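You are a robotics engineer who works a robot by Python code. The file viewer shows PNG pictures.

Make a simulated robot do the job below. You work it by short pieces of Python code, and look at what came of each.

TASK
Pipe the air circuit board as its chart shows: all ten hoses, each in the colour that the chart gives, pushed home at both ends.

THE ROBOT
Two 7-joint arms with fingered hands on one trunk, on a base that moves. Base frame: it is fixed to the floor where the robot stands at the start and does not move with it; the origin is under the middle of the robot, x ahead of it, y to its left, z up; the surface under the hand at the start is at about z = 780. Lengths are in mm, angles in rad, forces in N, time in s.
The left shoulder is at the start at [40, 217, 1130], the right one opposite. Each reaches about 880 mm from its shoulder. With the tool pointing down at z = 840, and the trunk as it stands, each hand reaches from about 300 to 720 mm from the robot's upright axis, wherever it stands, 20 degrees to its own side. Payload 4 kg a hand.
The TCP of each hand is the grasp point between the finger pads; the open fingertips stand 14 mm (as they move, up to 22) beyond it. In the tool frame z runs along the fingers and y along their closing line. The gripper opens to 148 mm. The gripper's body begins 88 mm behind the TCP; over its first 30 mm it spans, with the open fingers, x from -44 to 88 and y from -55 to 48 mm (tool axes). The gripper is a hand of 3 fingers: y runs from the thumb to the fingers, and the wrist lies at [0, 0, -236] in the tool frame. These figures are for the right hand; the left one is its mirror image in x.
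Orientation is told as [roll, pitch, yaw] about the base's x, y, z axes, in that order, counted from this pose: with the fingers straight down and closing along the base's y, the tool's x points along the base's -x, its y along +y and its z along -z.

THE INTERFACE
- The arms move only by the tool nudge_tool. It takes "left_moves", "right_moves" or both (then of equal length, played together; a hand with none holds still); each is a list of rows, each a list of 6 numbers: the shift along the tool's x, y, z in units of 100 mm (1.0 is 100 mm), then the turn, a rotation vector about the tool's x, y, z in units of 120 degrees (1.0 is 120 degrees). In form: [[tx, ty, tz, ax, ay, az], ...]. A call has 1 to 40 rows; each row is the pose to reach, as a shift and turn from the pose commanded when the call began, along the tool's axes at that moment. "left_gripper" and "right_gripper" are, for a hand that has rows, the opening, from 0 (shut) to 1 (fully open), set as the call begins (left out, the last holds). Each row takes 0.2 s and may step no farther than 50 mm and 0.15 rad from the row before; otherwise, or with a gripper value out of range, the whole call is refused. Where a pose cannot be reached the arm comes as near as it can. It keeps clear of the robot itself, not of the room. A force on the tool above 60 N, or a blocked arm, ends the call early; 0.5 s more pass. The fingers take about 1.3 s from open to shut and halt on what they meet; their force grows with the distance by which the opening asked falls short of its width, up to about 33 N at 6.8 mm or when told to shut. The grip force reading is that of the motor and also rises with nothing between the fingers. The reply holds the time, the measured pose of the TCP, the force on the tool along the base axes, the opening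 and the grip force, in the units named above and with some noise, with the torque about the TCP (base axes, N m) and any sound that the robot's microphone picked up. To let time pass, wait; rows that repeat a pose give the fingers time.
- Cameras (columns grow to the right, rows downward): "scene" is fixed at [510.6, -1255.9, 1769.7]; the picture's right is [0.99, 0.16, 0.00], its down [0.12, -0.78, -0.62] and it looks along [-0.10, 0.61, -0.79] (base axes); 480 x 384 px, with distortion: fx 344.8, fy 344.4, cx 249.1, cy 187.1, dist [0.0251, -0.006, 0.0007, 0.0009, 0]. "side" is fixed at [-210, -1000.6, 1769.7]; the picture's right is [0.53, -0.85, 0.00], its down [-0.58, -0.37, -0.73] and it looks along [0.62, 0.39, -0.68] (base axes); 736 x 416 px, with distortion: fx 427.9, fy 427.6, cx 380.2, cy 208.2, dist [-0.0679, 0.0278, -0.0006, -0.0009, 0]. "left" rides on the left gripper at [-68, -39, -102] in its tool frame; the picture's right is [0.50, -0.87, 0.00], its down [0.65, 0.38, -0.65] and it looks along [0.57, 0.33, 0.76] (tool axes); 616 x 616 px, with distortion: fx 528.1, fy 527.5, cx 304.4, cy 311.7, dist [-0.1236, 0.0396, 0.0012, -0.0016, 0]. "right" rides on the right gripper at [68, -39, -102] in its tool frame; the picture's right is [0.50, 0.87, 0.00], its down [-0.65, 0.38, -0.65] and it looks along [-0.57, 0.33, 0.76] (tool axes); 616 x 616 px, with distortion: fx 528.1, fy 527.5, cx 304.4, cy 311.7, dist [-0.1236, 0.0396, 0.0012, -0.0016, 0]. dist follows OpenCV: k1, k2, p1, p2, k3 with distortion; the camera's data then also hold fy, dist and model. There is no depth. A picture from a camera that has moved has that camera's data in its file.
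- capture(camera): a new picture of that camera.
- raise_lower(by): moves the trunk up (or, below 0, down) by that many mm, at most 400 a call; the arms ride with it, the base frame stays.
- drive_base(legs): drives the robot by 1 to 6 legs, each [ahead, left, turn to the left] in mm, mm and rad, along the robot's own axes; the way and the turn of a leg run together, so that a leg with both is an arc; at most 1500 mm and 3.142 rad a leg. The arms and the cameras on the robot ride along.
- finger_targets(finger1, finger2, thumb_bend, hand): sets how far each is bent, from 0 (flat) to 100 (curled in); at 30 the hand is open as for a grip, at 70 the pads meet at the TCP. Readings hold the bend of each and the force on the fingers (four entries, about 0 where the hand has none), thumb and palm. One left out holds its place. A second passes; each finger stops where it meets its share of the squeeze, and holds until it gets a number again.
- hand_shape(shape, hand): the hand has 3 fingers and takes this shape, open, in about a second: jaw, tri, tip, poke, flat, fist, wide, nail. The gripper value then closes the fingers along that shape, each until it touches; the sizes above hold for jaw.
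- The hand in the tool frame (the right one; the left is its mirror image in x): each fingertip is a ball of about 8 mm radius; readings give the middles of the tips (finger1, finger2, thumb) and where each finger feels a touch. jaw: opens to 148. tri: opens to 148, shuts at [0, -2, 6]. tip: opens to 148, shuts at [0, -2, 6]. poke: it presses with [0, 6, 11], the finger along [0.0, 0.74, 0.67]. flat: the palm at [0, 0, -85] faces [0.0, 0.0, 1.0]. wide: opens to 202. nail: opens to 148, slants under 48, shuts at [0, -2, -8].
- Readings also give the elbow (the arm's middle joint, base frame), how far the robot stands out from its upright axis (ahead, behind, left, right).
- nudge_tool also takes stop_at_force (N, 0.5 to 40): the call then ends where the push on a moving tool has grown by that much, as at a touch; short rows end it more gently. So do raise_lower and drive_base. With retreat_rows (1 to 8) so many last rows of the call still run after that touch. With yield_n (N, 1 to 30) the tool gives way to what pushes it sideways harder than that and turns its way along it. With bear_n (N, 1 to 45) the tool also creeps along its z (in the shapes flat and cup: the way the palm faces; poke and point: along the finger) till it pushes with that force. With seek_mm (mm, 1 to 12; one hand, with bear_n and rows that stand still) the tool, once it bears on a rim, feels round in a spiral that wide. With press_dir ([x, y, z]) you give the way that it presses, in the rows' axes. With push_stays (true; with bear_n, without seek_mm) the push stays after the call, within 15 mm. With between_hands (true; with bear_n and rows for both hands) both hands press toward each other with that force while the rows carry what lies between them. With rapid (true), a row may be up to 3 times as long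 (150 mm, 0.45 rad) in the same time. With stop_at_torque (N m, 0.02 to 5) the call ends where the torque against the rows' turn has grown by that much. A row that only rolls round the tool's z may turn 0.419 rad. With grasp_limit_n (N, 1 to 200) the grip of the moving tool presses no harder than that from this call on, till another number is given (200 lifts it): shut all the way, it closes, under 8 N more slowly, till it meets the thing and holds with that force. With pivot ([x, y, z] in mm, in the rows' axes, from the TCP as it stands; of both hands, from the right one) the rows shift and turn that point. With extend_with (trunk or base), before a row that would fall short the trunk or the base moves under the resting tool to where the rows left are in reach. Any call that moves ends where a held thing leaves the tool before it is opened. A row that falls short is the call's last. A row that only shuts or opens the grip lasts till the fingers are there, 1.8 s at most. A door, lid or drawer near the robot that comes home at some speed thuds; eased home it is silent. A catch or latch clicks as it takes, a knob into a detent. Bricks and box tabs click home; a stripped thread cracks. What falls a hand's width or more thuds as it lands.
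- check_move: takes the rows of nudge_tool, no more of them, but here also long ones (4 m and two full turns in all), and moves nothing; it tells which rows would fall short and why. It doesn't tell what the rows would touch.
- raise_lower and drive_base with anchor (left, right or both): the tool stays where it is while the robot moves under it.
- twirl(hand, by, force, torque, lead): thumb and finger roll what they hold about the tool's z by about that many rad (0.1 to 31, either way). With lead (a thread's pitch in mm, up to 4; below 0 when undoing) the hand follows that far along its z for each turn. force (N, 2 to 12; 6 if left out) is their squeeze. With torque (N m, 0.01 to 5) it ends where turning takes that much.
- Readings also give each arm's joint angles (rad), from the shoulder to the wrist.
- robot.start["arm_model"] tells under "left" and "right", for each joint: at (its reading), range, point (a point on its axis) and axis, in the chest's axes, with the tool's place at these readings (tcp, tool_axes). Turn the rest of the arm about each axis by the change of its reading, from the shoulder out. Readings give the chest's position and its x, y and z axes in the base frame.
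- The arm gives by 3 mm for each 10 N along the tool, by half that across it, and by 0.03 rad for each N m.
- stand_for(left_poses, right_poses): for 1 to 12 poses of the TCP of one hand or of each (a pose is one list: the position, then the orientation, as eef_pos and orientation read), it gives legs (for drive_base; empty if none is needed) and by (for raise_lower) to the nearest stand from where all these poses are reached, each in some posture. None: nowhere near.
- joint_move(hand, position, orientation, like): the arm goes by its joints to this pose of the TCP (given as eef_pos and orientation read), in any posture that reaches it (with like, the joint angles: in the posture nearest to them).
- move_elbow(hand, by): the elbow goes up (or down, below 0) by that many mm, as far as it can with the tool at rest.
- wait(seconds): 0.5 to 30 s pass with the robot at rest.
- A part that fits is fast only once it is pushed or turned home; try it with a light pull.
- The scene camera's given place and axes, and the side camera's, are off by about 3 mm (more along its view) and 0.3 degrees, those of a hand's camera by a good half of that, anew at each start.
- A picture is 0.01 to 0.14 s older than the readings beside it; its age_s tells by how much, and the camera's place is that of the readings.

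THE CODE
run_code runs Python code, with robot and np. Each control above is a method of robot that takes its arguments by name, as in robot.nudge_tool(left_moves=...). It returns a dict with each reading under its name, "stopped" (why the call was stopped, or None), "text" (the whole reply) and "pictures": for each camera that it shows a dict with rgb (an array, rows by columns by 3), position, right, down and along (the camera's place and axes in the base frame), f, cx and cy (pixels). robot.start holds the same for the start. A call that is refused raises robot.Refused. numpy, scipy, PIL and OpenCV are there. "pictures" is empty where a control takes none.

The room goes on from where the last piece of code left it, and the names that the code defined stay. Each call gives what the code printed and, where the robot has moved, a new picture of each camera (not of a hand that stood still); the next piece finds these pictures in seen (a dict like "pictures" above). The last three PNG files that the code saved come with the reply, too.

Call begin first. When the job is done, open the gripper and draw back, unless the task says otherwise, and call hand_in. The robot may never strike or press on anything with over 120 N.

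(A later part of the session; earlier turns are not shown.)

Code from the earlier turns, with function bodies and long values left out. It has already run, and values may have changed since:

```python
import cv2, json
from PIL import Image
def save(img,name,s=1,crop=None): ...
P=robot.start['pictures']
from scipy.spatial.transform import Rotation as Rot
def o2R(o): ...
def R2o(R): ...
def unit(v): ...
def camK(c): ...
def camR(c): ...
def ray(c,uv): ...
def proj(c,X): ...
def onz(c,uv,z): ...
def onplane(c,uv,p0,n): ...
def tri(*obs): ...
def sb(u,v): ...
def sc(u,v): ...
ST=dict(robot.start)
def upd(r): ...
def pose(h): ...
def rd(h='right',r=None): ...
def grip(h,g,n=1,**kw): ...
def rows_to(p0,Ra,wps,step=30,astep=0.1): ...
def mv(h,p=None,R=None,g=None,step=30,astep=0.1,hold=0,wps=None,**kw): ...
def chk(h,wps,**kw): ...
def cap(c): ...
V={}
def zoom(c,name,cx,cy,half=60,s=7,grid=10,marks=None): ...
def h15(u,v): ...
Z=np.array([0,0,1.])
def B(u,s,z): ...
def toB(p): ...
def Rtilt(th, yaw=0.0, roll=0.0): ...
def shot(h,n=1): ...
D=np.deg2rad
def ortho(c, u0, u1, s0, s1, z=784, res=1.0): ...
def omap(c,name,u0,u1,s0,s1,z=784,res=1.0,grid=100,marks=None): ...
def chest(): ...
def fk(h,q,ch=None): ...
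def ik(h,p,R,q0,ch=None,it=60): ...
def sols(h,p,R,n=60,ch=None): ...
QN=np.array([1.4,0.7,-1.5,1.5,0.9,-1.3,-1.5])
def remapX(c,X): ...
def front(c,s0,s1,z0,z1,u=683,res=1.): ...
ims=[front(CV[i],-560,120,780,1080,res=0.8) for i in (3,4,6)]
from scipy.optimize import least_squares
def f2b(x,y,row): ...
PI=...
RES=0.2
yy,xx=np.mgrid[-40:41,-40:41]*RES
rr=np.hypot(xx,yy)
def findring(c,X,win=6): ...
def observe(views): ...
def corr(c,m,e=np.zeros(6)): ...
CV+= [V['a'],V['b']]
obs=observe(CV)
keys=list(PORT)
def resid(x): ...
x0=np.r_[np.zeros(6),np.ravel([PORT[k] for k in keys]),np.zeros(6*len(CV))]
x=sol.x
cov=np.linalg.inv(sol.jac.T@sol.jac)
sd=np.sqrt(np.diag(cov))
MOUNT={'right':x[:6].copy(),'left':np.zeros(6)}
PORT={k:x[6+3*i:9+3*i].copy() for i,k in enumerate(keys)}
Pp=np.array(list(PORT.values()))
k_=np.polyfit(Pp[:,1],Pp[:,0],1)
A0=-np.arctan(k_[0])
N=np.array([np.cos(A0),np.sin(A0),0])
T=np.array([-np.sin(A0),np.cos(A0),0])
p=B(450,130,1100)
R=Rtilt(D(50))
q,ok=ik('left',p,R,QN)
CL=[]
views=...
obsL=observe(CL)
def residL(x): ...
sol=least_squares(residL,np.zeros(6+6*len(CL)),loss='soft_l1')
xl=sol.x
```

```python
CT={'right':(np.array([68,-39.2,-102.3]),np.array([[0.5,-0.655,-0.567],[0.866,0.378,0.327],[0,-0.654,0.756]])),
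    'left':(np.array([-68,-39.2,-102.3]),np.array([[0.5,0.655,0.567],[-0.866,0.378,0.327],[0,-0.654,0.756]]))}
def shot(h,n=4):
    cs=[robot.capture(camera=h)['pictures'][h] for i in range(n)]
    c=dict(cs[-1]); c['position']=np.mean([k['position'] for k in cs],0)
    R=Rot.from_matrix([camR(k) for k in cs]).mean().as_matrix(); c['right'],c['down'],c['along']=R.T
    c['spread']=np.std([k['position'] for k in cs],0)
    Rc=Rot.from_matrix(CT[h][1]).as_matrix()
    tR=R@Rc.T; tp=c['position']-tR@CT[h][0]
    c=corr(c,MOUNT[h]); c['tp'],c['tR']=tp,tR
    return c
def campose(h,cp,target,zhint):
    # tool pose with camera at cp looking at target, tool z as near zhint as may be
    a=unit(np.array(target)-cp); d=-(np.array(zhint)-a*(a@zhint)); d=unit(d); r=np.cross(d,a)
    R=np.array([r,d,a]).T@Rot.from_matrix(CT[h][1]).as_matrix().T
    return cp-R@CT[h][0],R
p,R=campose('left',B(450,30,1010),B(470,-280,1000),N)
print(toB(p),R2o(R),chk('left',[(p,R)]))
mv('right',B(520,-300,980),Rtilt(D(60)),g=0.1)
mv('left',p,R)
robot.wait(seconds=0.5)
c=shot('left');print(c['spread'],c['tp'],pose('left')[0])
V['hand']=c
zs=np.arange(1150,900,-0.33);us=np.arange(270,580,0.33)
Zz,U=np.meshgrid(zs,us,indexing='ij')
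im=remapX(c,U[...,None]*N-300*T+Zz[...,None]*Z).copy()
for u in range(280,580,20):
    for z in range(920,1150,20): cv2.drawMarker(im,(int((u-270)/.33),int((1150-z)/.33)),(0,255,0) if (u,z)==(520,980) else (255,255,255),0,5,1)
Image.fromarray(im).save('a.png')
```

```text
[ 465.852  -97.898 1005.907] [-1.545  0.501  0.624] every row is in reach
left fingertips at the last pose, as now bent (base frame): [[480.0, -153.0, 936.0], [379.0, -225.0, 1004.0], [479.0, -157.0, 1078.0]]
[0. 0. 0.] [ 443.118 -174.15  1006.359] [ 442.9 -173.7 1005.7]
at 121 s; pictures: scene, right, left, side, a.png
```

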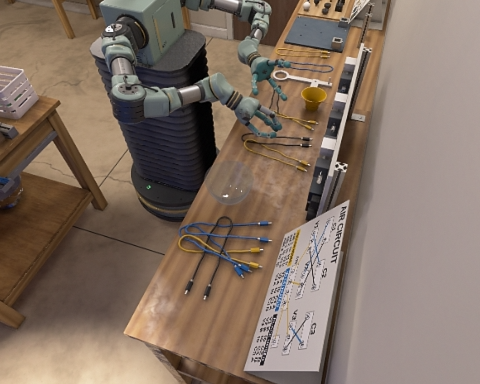

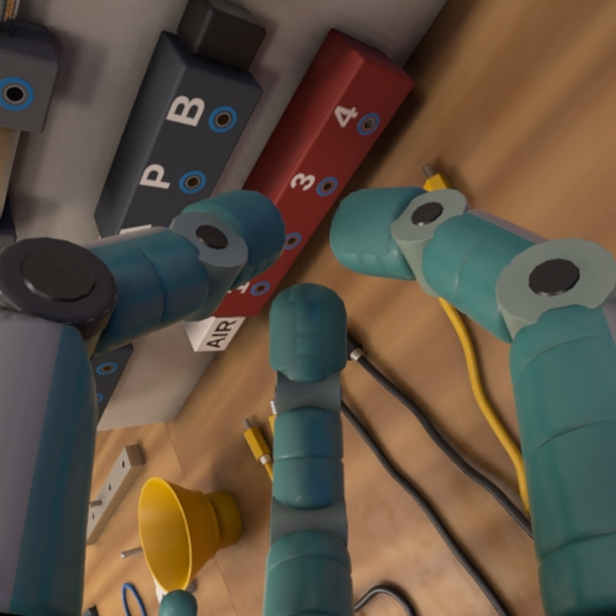

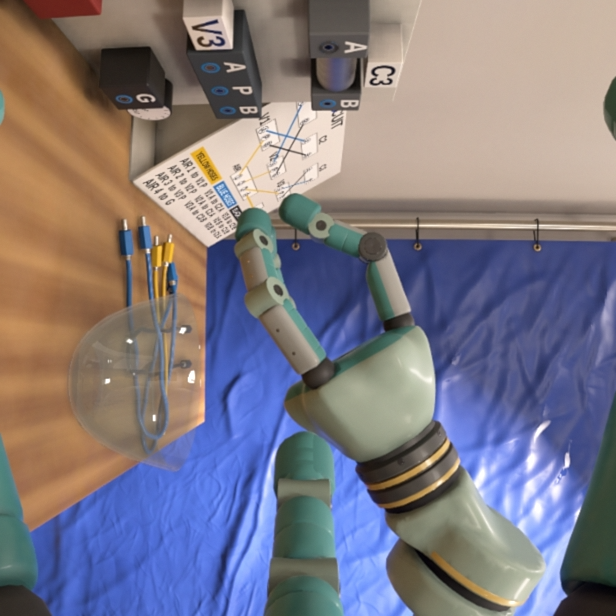

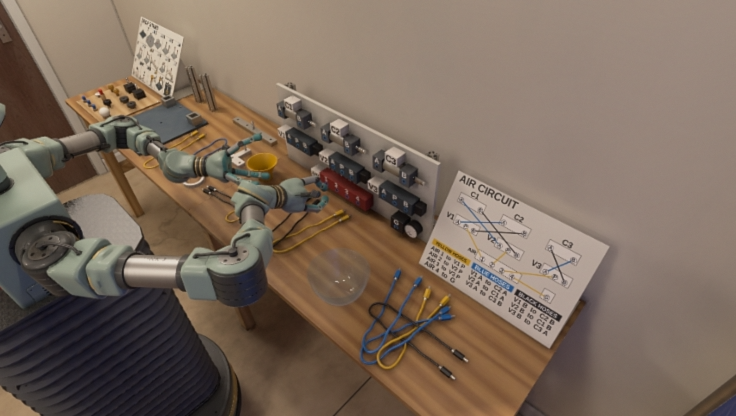

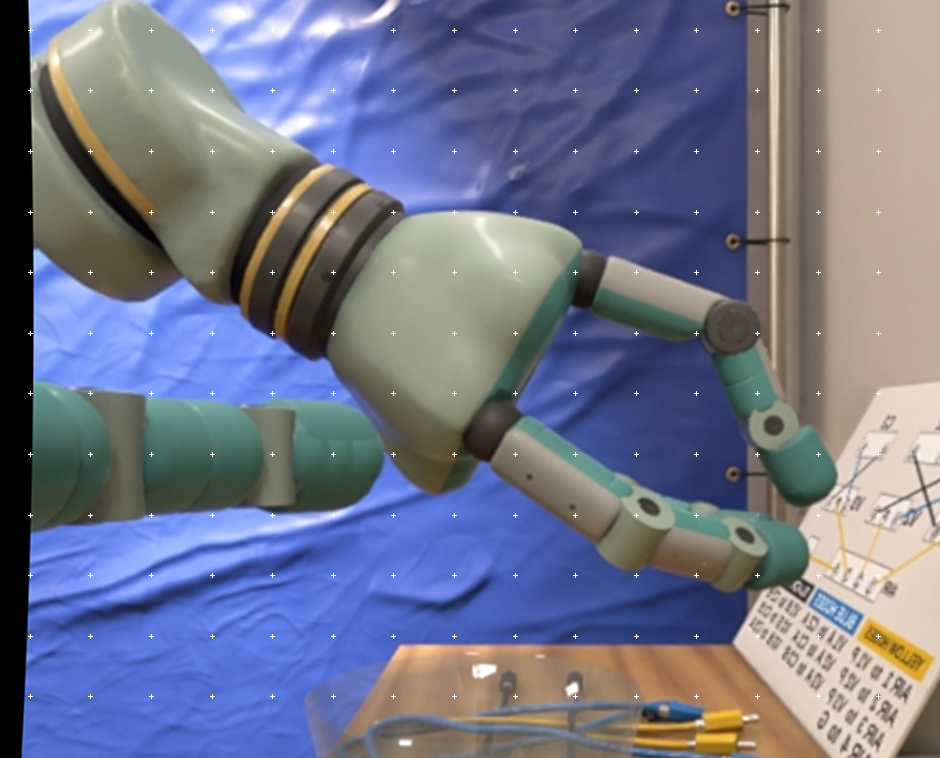

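```python
vs=[corr(CV[9],MOUNT['right']),corr(V['b'],MOUNT['right']),corr(CL[7],MOUNT['left']),corr(CV[1],MOUNT['right'])]
ims=[omap(c,None,580,670,-300,-210,z=787,res=0.18,grid=10) for c in vs]
Image.fromarray(np.vstack([np.hstack(ims[:2]),np.hstack(ims[2:])])).save('a.png')
for c in vs: print(toB(c['position']).round())
```

```text
[ 475. -296. 1100.]
[ 462. -246. 1000.]
[ 477.  -23. 1103.]
[ 462. -262. 1023.]
at 121 s; pictures: a.png
```

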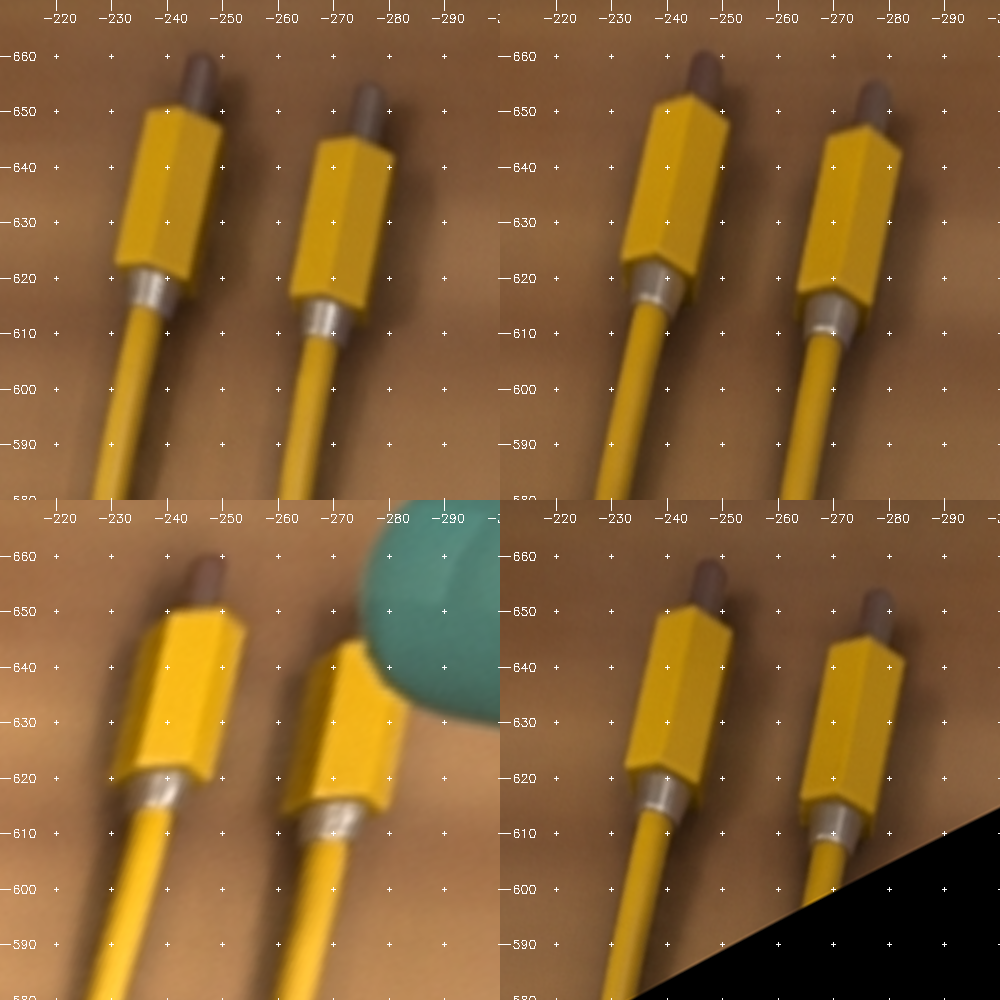

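```python
def sidemap(c,s,u0,u1,z0,z1,res=0.5,grid=20):
    zs=np.arange(z1,z0,-res);us=np.arange(u0,u1,res)
    Zz,U=np.meshgrid(zs,us,indexing='ij')
    im=remapX(c,U[...,None]*N+s*T+Zz[...,None]*Z).copy()
    for u in range(int(np.ceil(u0/grid)*grid),int(u1),grid):
        if u%(2*grid)==0: cv2.putText(im,str(u),(int((u-u0)/res)-12,12),0,0.4,(255,255,255),1)
        for z in range(int(np.ceil(z0/grid)*grid),int(z1),grid): cv2.drawMarker(im,(int(round((u-u0)/res)),int(round((z1-z)/res))),(255,255,255),0,3,1)
    for z in range(int(np.ceil(z0/grid)*grid),int(z1),grid): cv2.putText(im,str(z),(2,int((z1-z)/res)+4),0,0.4,(255,255,255),1)
    return im
a=sidemap(V['hand'],-470,290,590,750,930)
b=np.hstack([omap(P[k],None,290,590,-620,-320,z=855,res=1,grid=50) for k in ('scene','side')])
c=np.hstack([omap(k,None,450,750,-50,250,z=855,res=1,grid=50) for k in (P['scene'],corr(CV[0],MOUNT['right']))])
Image.fromarray(np.vstack([a,b,c])).save('a.png')
```

```text
at 121 s; pictures: a.png
```

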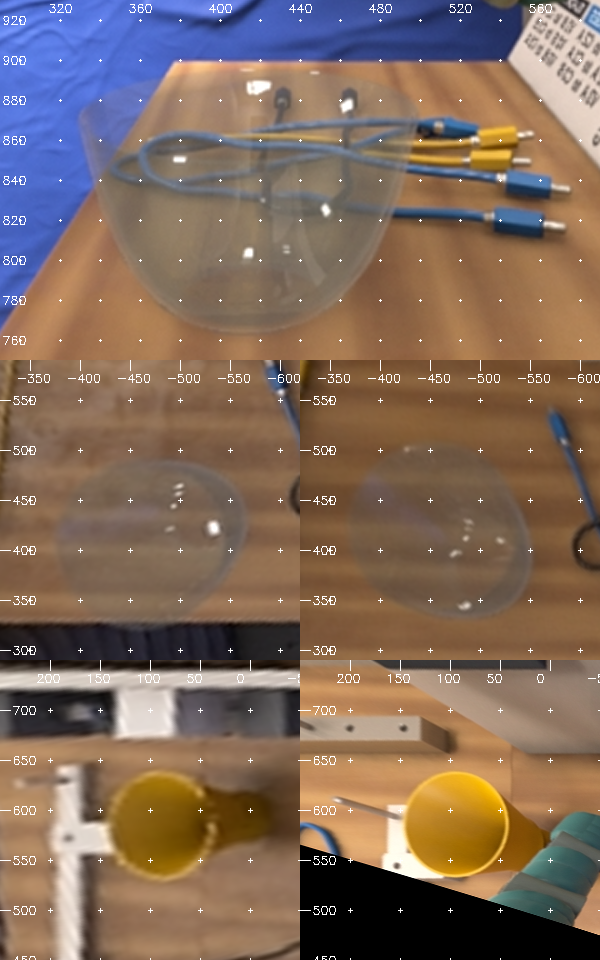

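```python
def ft(h,f1=None,f2=None,th=None):
    a={}
    if f1 is not None: a['finger1']=f1
    if f2 is not None: a['finger2']=f2
    if th is not None: a['thumb_bend']=th
    r=upd(robot.finger_targets(hand=h,**a))
    print(a,'bend',r[h+'_bend'],'tips',r[h+'_fingertips'],'ff',r[h+'_finger forces'],'w',r[h+'_gripper_width'])
    return r
ims=[]
ft('right',60,60,60)
for t in (70,75,80,90,100):
    ft('right',th=t)
    if t in (75,90,100): ims.append(sidemap(shot('left',1),-300,440,560,940,1070,res=0.3))
ft('right',th=60)
r=ft('right',70,70);print(r['text'])
ft('right',75,75)
ft('right',60,60,60)
Image.fromarray(np.hstack(ims)).save('a.png')
```

```text
{'finger1': 60, 'finger2': 60, 'thumb_bend': 60} bend [60.0, 60.0, 60.0] tips [[22.5, 13.1, 7.1], [-23.1, 13.3, 6.3], [0.2, -26.6, 6.0]] ff [0.0, 0.0, 0.0, 0.0, 0.0, 0.0] w 30.2
{'thumb_bend': 70} bend [60.0, 60.0, 69.0] tips [[22.5, 13.1, 7.1], [-23.1, 13.3, 6.3], [-0.3, -8.2, 6.2]] ff [0.0, 0.0, 0.0, 0.1, 0.0, 0.0] w 16.4
{'thumb_bend': 75} bend [60.0, 60.0, 75.0] tips [[22.5, 13.1, 7.1], [-23.1, 13.3, 6.3], [0.2, 0.7, 0.8]] ff [0.0, 0.0, 0.0, 0.1, 0.1, 0.1] w 11.3
{'thumb_bend': 80} bend [60.0, 60.0, 84.0] tips [[22.5, 13.1, 7.1], [-23.1, 13.3, 6.3], [-0.6, 11.2, -12.1]] ff [0.0, 0.1, 0.1, 0.1, 0.0, 0.0] w 13.9
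{'thumb_bend': 90} bend [60.0, 60.0, 91.0] tips [[22.5, 13.1, 7.1], [-23.1, 13.3, 6.3], [0.1, 21.1, -21.2]] ff [0.0, 0.0, 0.0, 0.0, 0.0, 0.0] w 21.6
{'thumb_bend': 100} bend [60.0, 60.0, 100.0] tips [[22.5, 13.1, 7.1], [-23.1, 13.3, 6.3], [0.3, 27.4, -38.3]] ff [0.0, 0.1, 0.0, 0.0, 0.0, 0.0] w 37.0
{'thumb_bend': 60} bend [60.0, 60.0, 60.0] tips [[22.5, 13.1, 7.1], [-23.1, 13.3, 6.3], [-0.2, -24.0, 4.9]] ff [0.0, 0.0, 0.1, 0.1, 0.1, 0.0] w 29.7
{'finger1': 70, 'finger2': 70} bend [70.0, 70.0, 60.0] tips [[7.9, 3.5, 5.4], [-7.6, 3.6, 6.2], [0.5, -26.1, 6.2]] ff [0.0, 0.0, 0.0, 0.1, 0.0, 0.0] w 16.1
t: 128.9
left_eef_pos: [443.2, -173.6, 1005.7]
left_orientation: [-1.542, 0.505, 0.625]
left_ft_force: [0.2, 0.5, 0.0]
left_mean force: [0.16, -0.07, -0.07]
left_torque: [-0.01, 0.03, 0.0]
left_gripper_width: 147.9
left_gripper_force: 0.0
left_shape: jaw
left_bend: [30.0, 30.0, 30.0]
left_finger forces: [0.0, 0.0, 0.0, 0.0, 0.1, 0.1]
left_fingertips: [[-70.5, 41.2, 6.1], [70.4, 41.7, 6.6], [0.2, -81.8, 6.0]]
left_joint angles: [1.267, 0.456, -1.597, 1.972, -0.098, -0.867, -0.808]
left_elbow: [311.7, 299.4, 1034.4]
right_eef_pos: [462.1, -381.6, 980.2]
right_orientation: [-1.049, -0.002, 1.401]
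right_ft_force: [0.8, -0.1, 0.5]
right_mean force: [0.21, 0.23, -0.03]
right_torque: [0.0, 0.02, -0.01]
right_gripper_width: 16.1
right_gripper_force: 0.2
right_shape: fingers
right_bend: [70.0, 70.0, 60.0]
right_finger forces: [0.0, 0.0, 0.0, 0.1, 0.0, 0.0]
right_fingertips: [[7.9, 3.5, 5.4], [-7.6, 3.6, 6.2], [0.5, -26.1, 6.2]]
right_joint angles: [1.7, 1.009, -1.869, 2.04, 0.785, -1.166, -1.351]
right_elbow: [53.9, -530.5, 1156.3]
trunk travel left (down, up): [-306.0, 200.0]
robot x, y, heading: [-106.0, 19.9, -0.175]
stands out: [664.0, 276.0, 407.0, 584.0]
chest position: [-104.6, 17.2, 1136.4]
chest axes: [[0.9843, -0.1764, -0.0045], [0.1764, 0.9843, 0.0011], [0.0042, -0.0018, 1.0]]
{'finger1': 75, 'finger2': 75} bend [72.0, 72.0, 60.0] tips [[5.5, 0.2, 2.4], [-5.8, 1.0, 2.0], [0.5, -26.1, 6.2]] ff [0.1, 0.0, 0.0, 0.0, 0.0, 0.0] w 12.3
{'finger1': 60, 'finger2': 60, 'thumb_bend': 60} bend [60.0, 60.0, 60.0] tips [[22.5, 12.0, 5.8], [-23.6, 12.8, 5.6], [0.0, -26.7, 6.0]] ff [0.1, 0.1, 0.1, 0.1, 0.0, 0.0] w 31.0
at 131 s; pictures: scene, right, side, a.png
```

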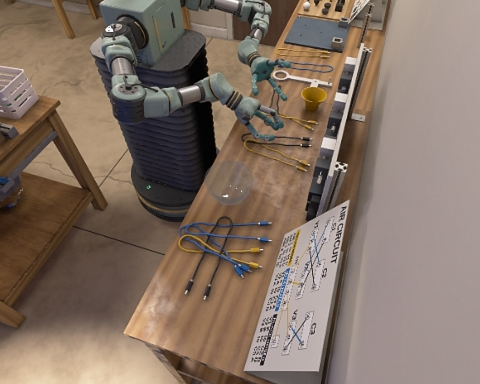

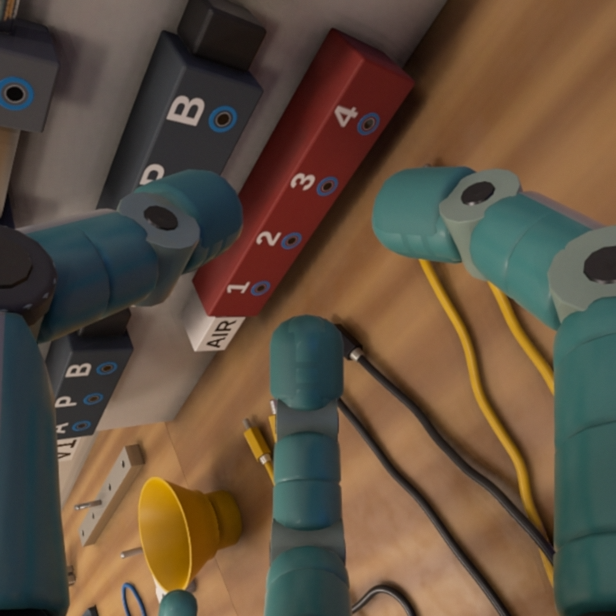

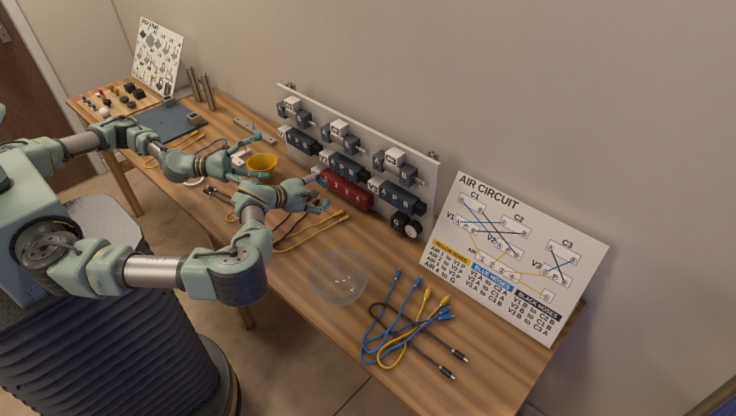

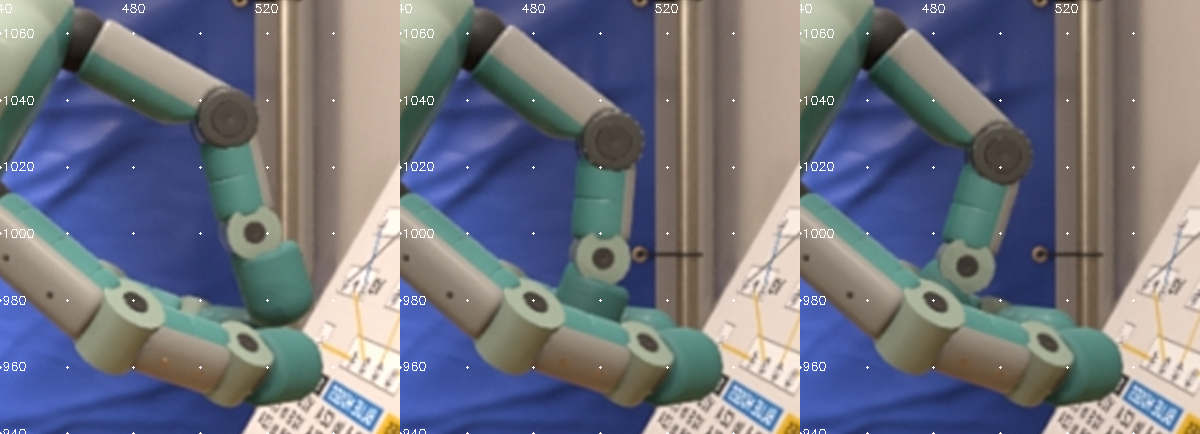

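```python
PIN=np.array([0,8.7,6.])
def tcp_for(P_,R,off=PIN): return np.array(P_)-R@off
def tips(h):
    p,R=pose(h); return toB(np.array(ST[h+'_fingertips'])@R.T+p)
def look(h,cp,target,zhint,go=True):
    p,R=campose(h,cp,target,zhint)
    tp=np.array([[71,41,6],[-71,41,6],[0,-82,6],[0,0,-236]])@R.T+p
    t=chk(h,[(p,R)]).split('\n')[0]
    print('tcp',toB(p).round(),'tips/wrist',toB(tp).round().tolist(),t)
    if go and 'every row' in t: mv(h,p,R)
    return p,R
look('left',B(520,-20,930),B(630,-272,790),N,False)
look('left',B(540,-20,940),B(630,-272,790),unit(N-Z),False)
look('left',B(580,-40,960),B(630,-272,790),-Z,False)
```

```text
tcp [ 573. -123.  873.] tips/wrist [[539.0, -188.0, 836.0], [598.0, -59.0, 827.0], [598.0, -128.0, 951.0], [365.0, -25.0, 927.0]] every row is in reach
tcp [ 583. -122.  873.] tips/wrist [[562.0, -201.0, 875.0], [550.0, -72.0, 816.0], [649.0, -96.0, 915.0], [429.0, -59.0, 1041.0]] every row is in reach
tcp [ 601. -138.  879.] tips/wrist [[618.0, -217.0, 892.0], [524.0, -115.0, 863.0], [662.0, -85.0, 863.0], [590.0, -84.0, 1108.0]] left hand would fall short: row 12, 13 (row 12: joint 2 at its end (1 is at the shoulder); short by 17.0 mm and 0.157 rad; no clear posture reaches the last pose from here; it does with the base 200.0 mm ahead and 0.0 to the left; with extend_with the robot looks for a place from which the rows are in reach)
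at 131 s; pictures: scene, side
```

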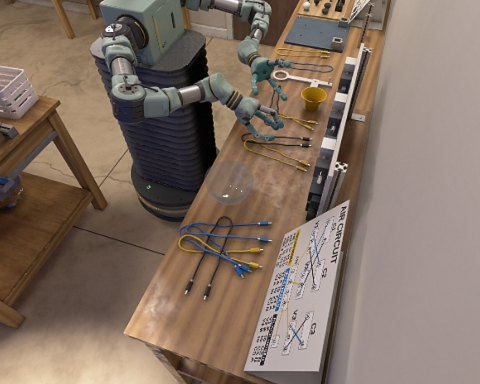

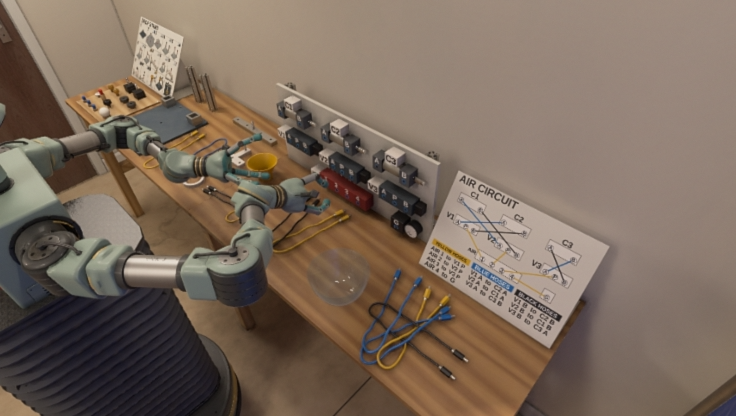

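```python
look('left',B(525,20,950),B(630,-272,800),N)
yaw=D(-10.5); hd=np.cos(yaw)*N+np.sin(yaw)*T; lat=np.cross(Z,hd)
Cp=B(628.5,-272.5,787)
Rg=Rtilt(D(55),yaw)
Pg=Cp-6*hd
upd(robot.hand_shape(shape='jaw',hand='right'))
grip('right',0.2)
mv('right',wps=[(tcp_for(Pg+100*Z-20*hd,Rg),Rg),(tcp_for(Pg+25*Z,Rg),Rg)])
upd(robot.wait(seconds=0.5))
rd();print(tips('right'),ST['right_joint angles'],toB(ST['right_elbow']))
cr=shot('right',1);cl=shot('left',1)
zoom(cl,'a.png',308,290,70,6)
omap(cr,'b.png',580,670,-310,-220,z=787,res=0.18,grid=10);
```

```text
tcp [571. -87. 895.] tips/wrist [[534.0, -152.0, 862.0], [598.0, -26.0, 846.0], [598.0, -91.0, 973.0], [370.0, 22.0, 951.0]] every row is in reach
t=138.8 right p=[571.4, -368.3, 822.0] o=[-0.964, -0.002, 1.224] F=[-0.6, 0.3, 0.1] T=[0.03, -0.02, 0.01] w=29.8 gf=0.1 ff=[0.0, 0.0, 0.0, 0.0, 0.0, 0.0] stop=None
[[ 619.76  -286.487  809.48 ]
 [ 626.68  -249.226  810.441]
 [ 642.446 -271.975  837.219]] [1.426, 0.597, -1.899, 1.414, 0.67, -1.045, -1.204] [ 236.673 -402.94  1075.9  ]
a.png origin 238 220 scale 6
at 139 s; pictures: scene, right, left, side, a.png, b.png
```

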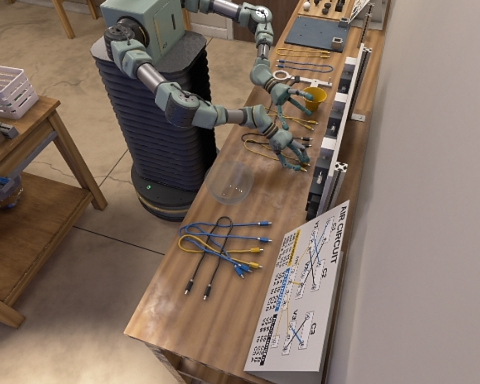

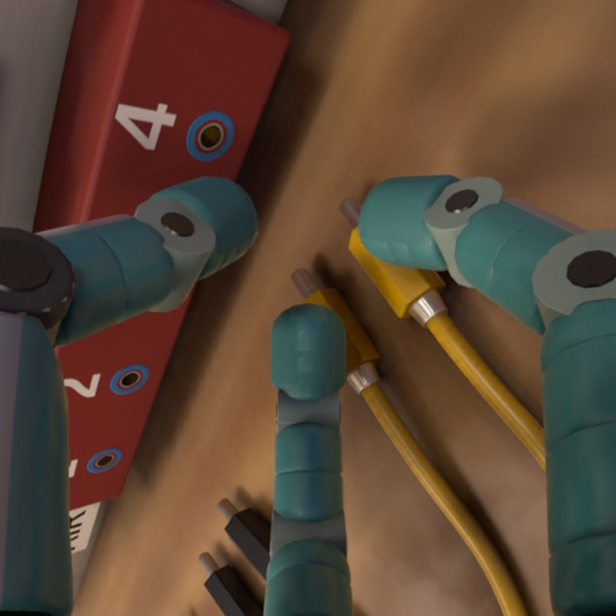

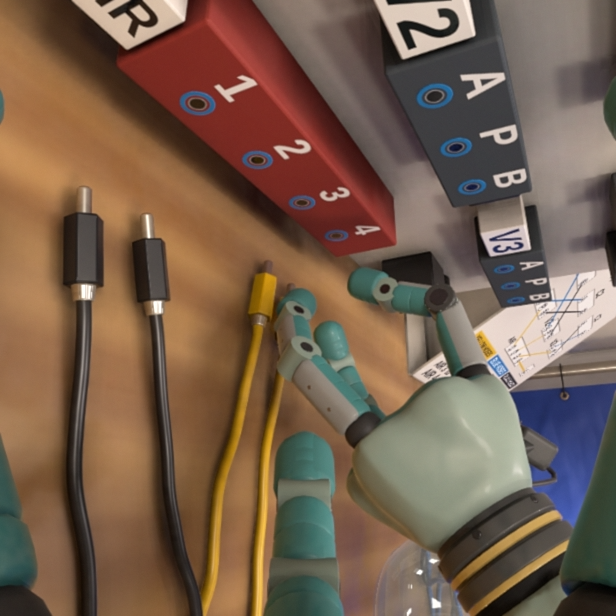

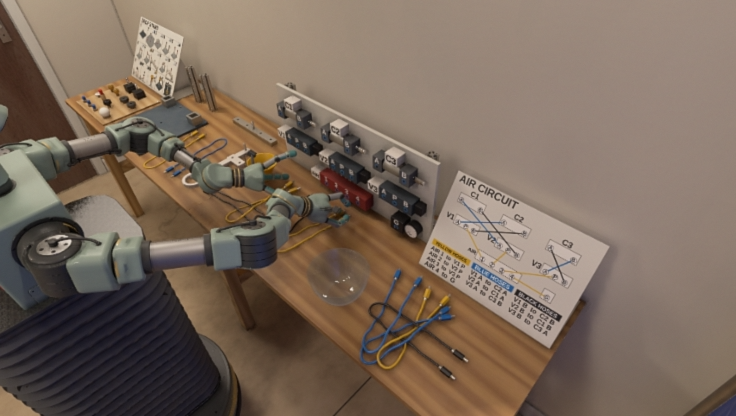

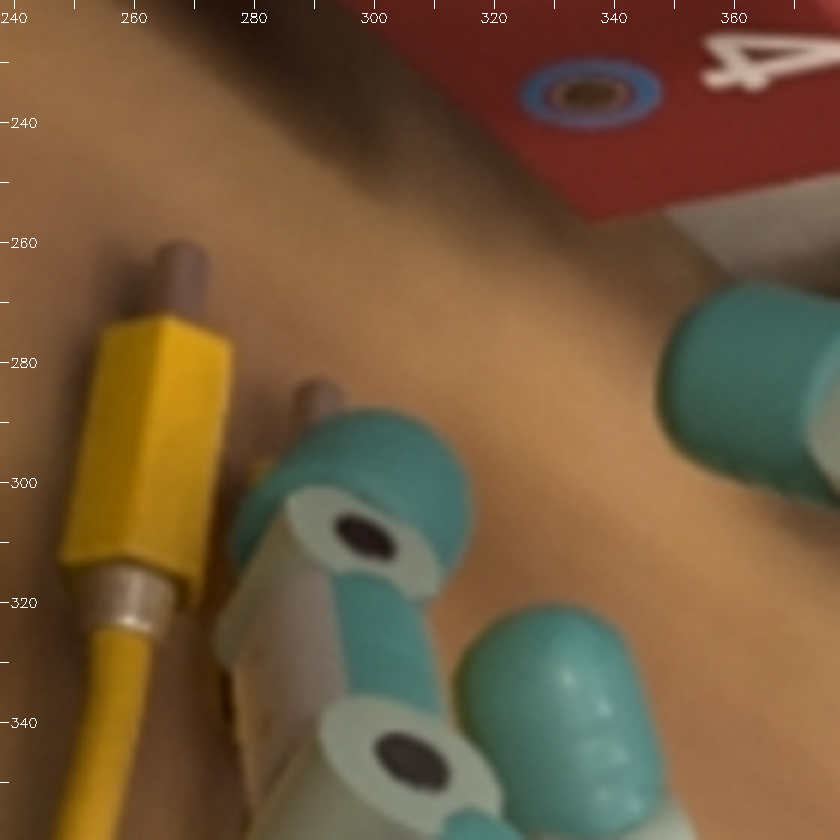

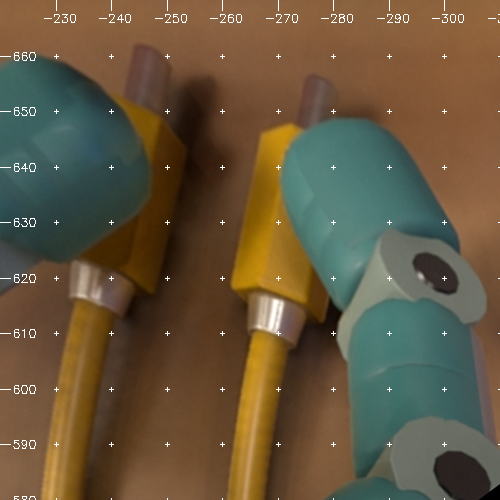

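```python
def pinchpt(h):
    p,R=pose(h);t=np.array(ST[h+'_fingertips']);return p+R@((t[0]+t[1])/2)
def rel(h,d,step=30,**kw):
    p,R=pose(h);return mv(h,p+np.array(d,float),R,step=step,**kw)
Rg=Rtilt(D(30),yaw)
Pg=Cp-6*hd-4*lat
off=np.array([0,11,6.])
mv('right',tcp_for(Pg+25*Z,Rg,off),Rg)
upd(robot.wait(seconds=0.5)); print(tips('right'))
r=mv('right',tcp_for(Pg-3*Z,Rg,off),Rg,step=2,stop_at_force=3)
rd();print(tips('right'))
```

```text
[[ 619.5   -294.615  811.983]
 [ 626.745 -257.41   812.69 ]
 [ 652.012 -281.79   828.511]]
MV right stopped: stopped in row 14 (right hand): the force on the tool changed by as much as was asked; the commanded pose now lies on the row's line, as far along as the tool got err 5.3 0.007 at [ 573.9 -377.   800. ]
t=144.1 right p=[573.9, -377.0, 800.0] o=[-0.525, -0.003, 1.215] F=[-0.2, 0.2, 1.5] T=[0.03, 0.03, 0.02] w=30.0 gf=0.0 ff=[0.1, 1.3, 0.0, 0.0, 0.1, 0.0] stop=stopped in row 14 (right hand): the force on the tool changed by as much as was asked; the commanded pose now lies on the row's line, as far along as the tool got
[[ 618.435 -293.63   789.275]
 [ 625.421 -255.972  789.377]
 [ 650.979 -281.18   806.026]]
at 144 s; pictures: scene, right, side
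```

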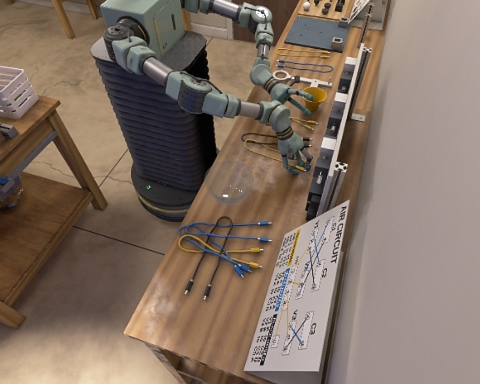

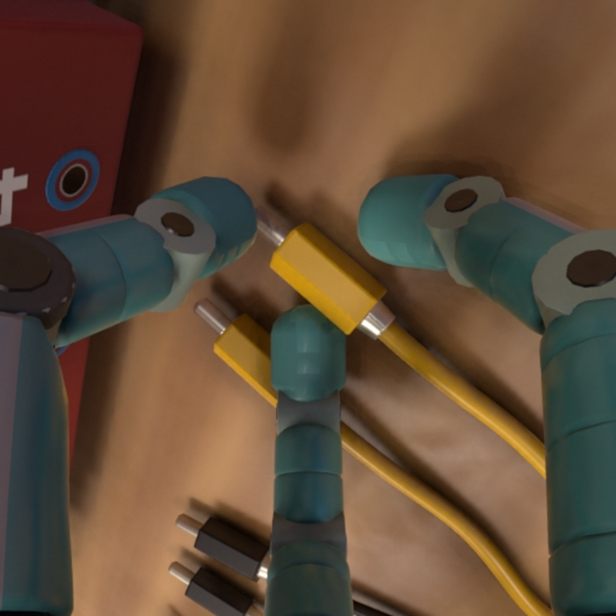

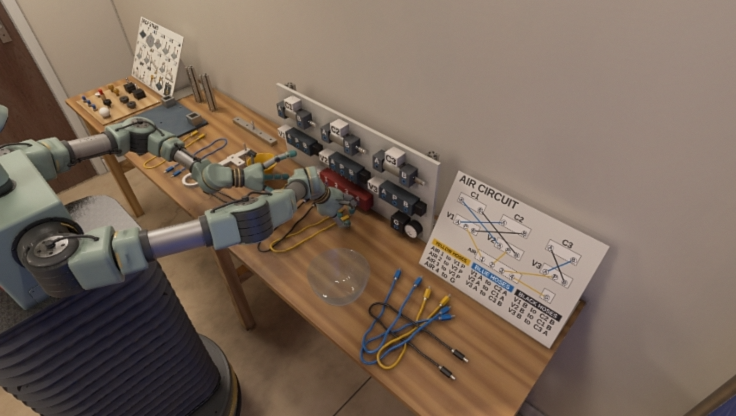

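```python
rel('right',3*lat+0.5*Z)
r=ft('right',75,75)
rd();print(tips('right'))
r=upd(robot.wait(seconds=1.0))
rd();print(ST['right_fingertips']);print([l for l in r['text'].split('\n') if 'touch' in l])
```

```text
{'finger1': 75, 'finger2': 75} bend [72.0, 65.0, 62.0] tips [[5.8, -1.1, 3.2], [-15.9, 6.2, 6.1], [0.2, -22.9, 6.3]] ff [7.1, 6.8, 0.0, 0.0, 0.0, 0.0] w 8.0
t=145.7 right p=[575.6, -373.8, 800.1] o=[-0.525, -0.002, 1.215] F=[0.4, -0.2, -0.3] T=[0.01, 0.0, -0.02] w=8.0 gf=6.6 ff=[7.1, 6.8, 0.0, 0.0, 0.0, 0.0] stop=None
[[ 631.023 -279.379  797.871]
 [ 630.331 -257.14   791.746]
 [ 652.126 -277.737  806.126]]
t=146.8 right p=[575.7, -373.9, 800.2] o=[-0.525, -0.002, 1.213] F=[-0.4, -1.0, -0.1] T=[0.0, -0.01, 0.01] w=8.0 gf=7.0 ff=[7.1, 6.8, 0.0, 0.0, 0.0, 0.0] stop=None
[[5.8, -1.1, 3.2], [-15.9, 6.2, 6.1], [0.2, -22.9, 6.3]]
['right_touch: [[1.7, 2.1, 12.3], [-10.6, 5.6, 8.2], -]']
at 147 s; pictures: scene, right, side
```

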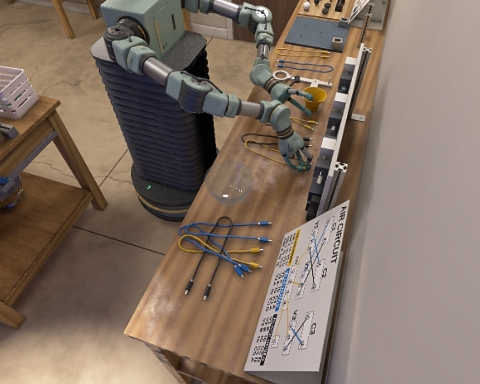

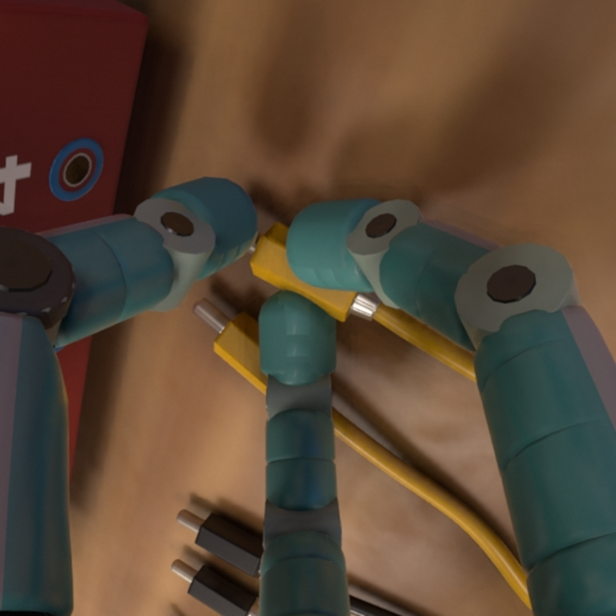

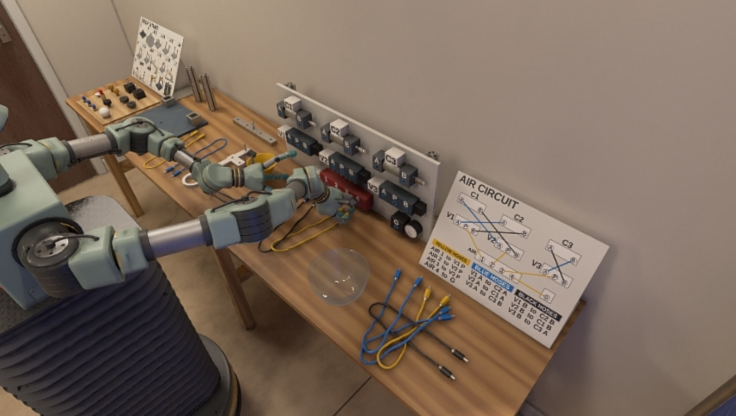

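```python
def touch(h,r): return [l for l in r['text'].split('\n') if l.startswith(h+'_touch')]
ft('right',62,62)
ims=[]
for b in (65,66,67,68,69):
    r=ft('right',b,b);print(touch('right',r))
    if b in(65,67,69): ims.append(cv2.resize(shot('right',1)['rgb'][170:390,200:420],None,fx=2,fy=2,interpolation=cv2.INTER_CUBIC))
rd();print(tips('right'))
Image.fromarray(np.hstack(ims)).save('a.png')
zoom(shot('left',1),'b.png',290,300,50,7)
```

```text
{'finger1': 62, 'finger2': 62} bend [62.0, 62.0, 62.0] tips [[20.1, 10.3, 4.9], [-20.0, 10.1, 5.7], [0.2, -22.9, 6.3]] ff [0.0, 0.1, 0.0, 0.1, 0.1, 0.0] w 24.1
{'finger1': 65, 'finger2': 65} bend [65.0, 65.0, 62.0] tips [[15.0, 9.4, 6.2], [-14.3, 8.1, 5.5], [0.2, -22.9, 6.3]] ff [0.1, 0.1, 0.0, 0.0, 0.0, 0.0] w 20.3
[]
{'finger1': 66, 'finger2': 66} bend [66.0, 66.0, 62.0] tips [[13.4, 6.8, 5.6], [-13.2, 8.0, 5.4], [0.2, -22.9, 6.3]] ff [1.0, 1.0, 0.0, 0.1, 0.1, 0.1] w 17.6
['right_touch: [[6.4, 9.4, 9.7], [-7.2, 8.5, 8.0], -]']
{'finger1': 67, 'finger2': 67} bend [66.0, 67.0, 62.0] tips [[13.0, 8.4, 6.0], [-10.8, 6.4, 5.9], [0.2, -22.9, 6.3]] ff [1.9, 1.6, 0.0, 0.0, 0.0, 0.0] w 19.1
['right_touch: [[7.5, 9.8, 7.9], [-4.9, 9.2, 8.8], -]']
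{'finger1': 68, 'finger2': 68} bend [69.0, 68.0, 62.0] tips [[9.6, 3.2, 6.4], [-12.0, 4.9, 5.9], [0.2, -22.9, 6.3]] ff [4.4, 4.6, 0.0, 0.0, 0.1, 0.0] w 12.8
['right_touch: [[3.9, 5.3, 9.0], [-6.7, 5.2, 9.0], -]']
{'finger1': 69, 'finger2': 69} bend [70.0, 67.0, 62.0] tips [[8.6, 3.5, 5.1], [-13.5, 4.8, 5.7], [0.2, -22.9, 6.3]] ff [3.6, 3.4, 0.0, 0.0, 0.0, 0.0] w 12.8
['right_touch: [[3.9, 6.4, 10.2], [-7.4, 5.5, 7.2], -]']
t=154.2 right p=[574.0, -374.0, 799.8] o=[-0.525, -0.002, 1.213] F=[-0.4, -1.0, 0.5] T=[0.01, -0.04, 0.01] w=12.8 gf=3.4 ff=[3.6, 3.4, 0.0, 0.0, 0.0, 0.0] stop=None
[[ 625.962 -282.01   793.615]
 [ 629.354 -260.154  792.489]
 [ 650.573 -278.244  805.826]]
b.png origin 240 250 scale 7
at 154 s; pictures: scene, right, side, a.png, b.png
```

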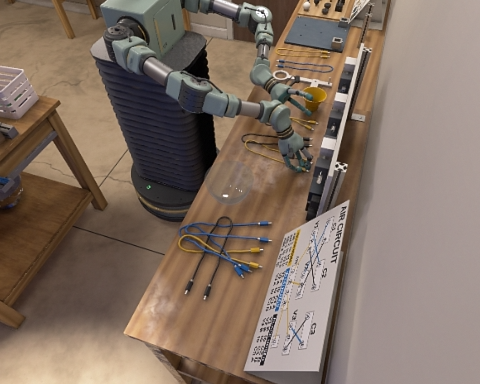

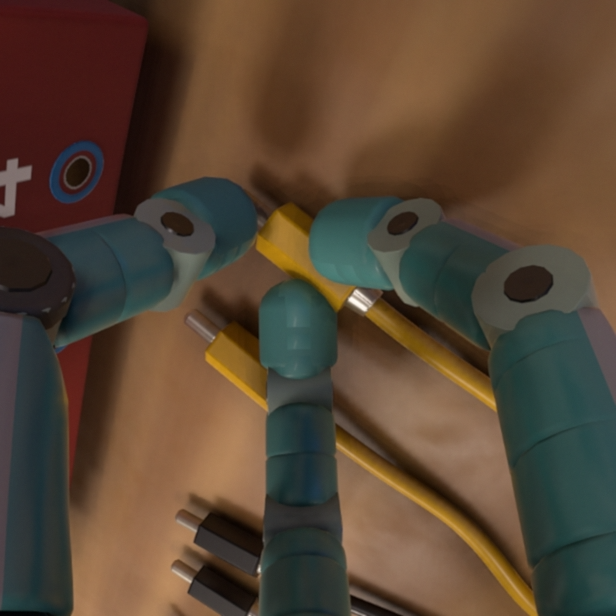

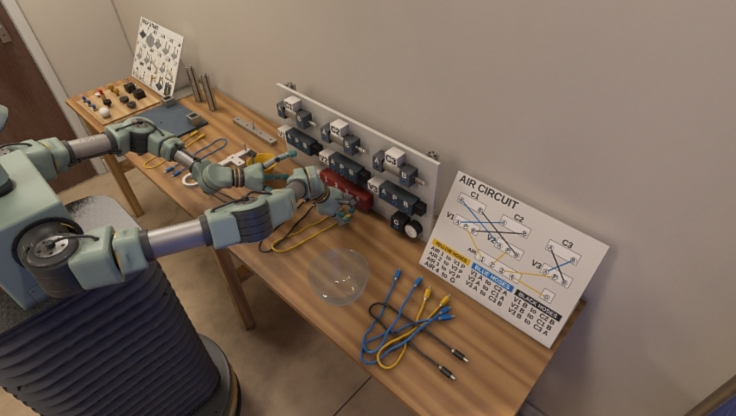

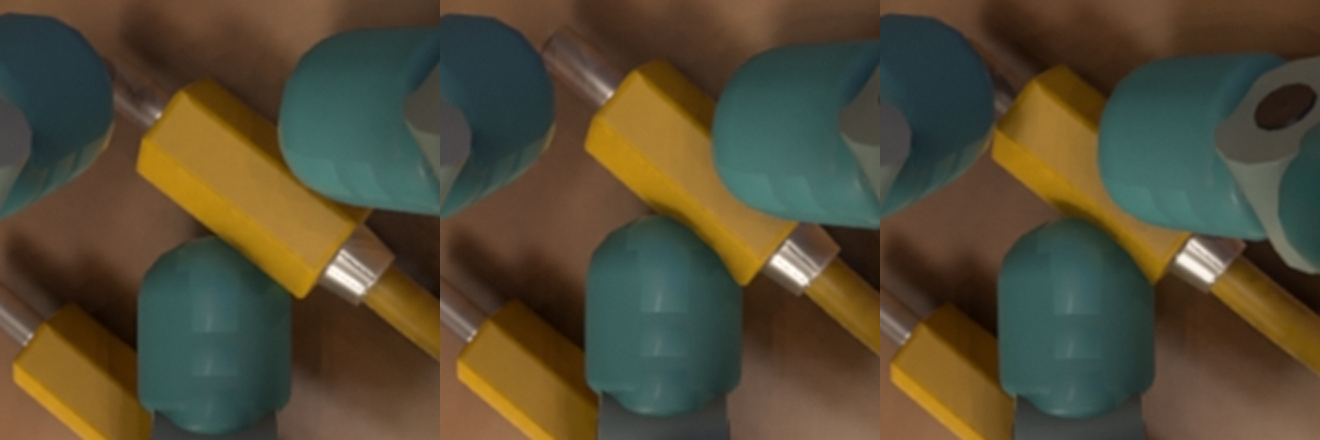

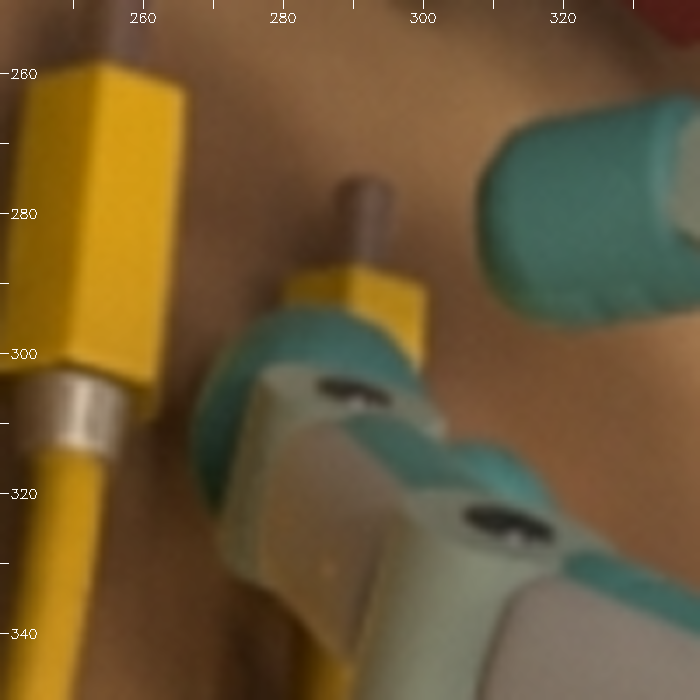

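```python
ft('right',70,70)
rel('right',25*Z,step=8)
rd()
cl0=shot('left',1)
Rg=Rtilt(D(30),D(-5))
mv('right',tcp_for(B(600,-325,812),Rg),Rg,step=10)
upd(robot.wait(seconds=0.5));rd();print(ST['right_fingertips'])
cl=shot('left',1)
p=toB(pinchpt('right'))
Image.fromarray(np.hstack([sidemap(cl0,-272,580,680,770,860,0.2,10),sidemap(cl,p[1],560,660,770,860,0.2,10)])).save('a.png')
```

```text
{'finger1': 70, 'finger2': 70} bend [67.0, 67.0, 62.0] tips [[11.0, 5.1, 8.7], [-9.3, 6.4, 9.1], [0.2, -22.9, 6.3]] ff [11.2, 14.3, 0.1, 0.0, 0.0, 0.0] w 14.7
MV right stopped: None err 4.4 0.004 at [ 574.  -374.2  824.7]
t=156.3 right p=[574.0, -374.2, 824.7] o=[-0.525, -0.006, 1.213] F=[-0.1, 0.6, -0.1] T=[-0.01, 0.05, 0.0] w=16.3 gf=11.1 ff=[11.5, 10.2, 0.1, 0.1, 0.0, 0.0] stop=None
t=158.5 right p=[542.1, -421.6, 822.3] o=[-0.519, 0.001, 1.318] F=[-1.0, 0.8, -0.4] T=[-0.01, -0.01, -0.01] w=16.7 gf=10.5 ff=[10.9, 10.1, 0.0, 0.1, 0.1, 0.0] stop=None
[[11.7, 6.8, 9.2], [-6.9, 6.3, 9.6], [0.2, -22.9, 6.3]]
at 159 s; pictures: scene, right, side, a.png
```

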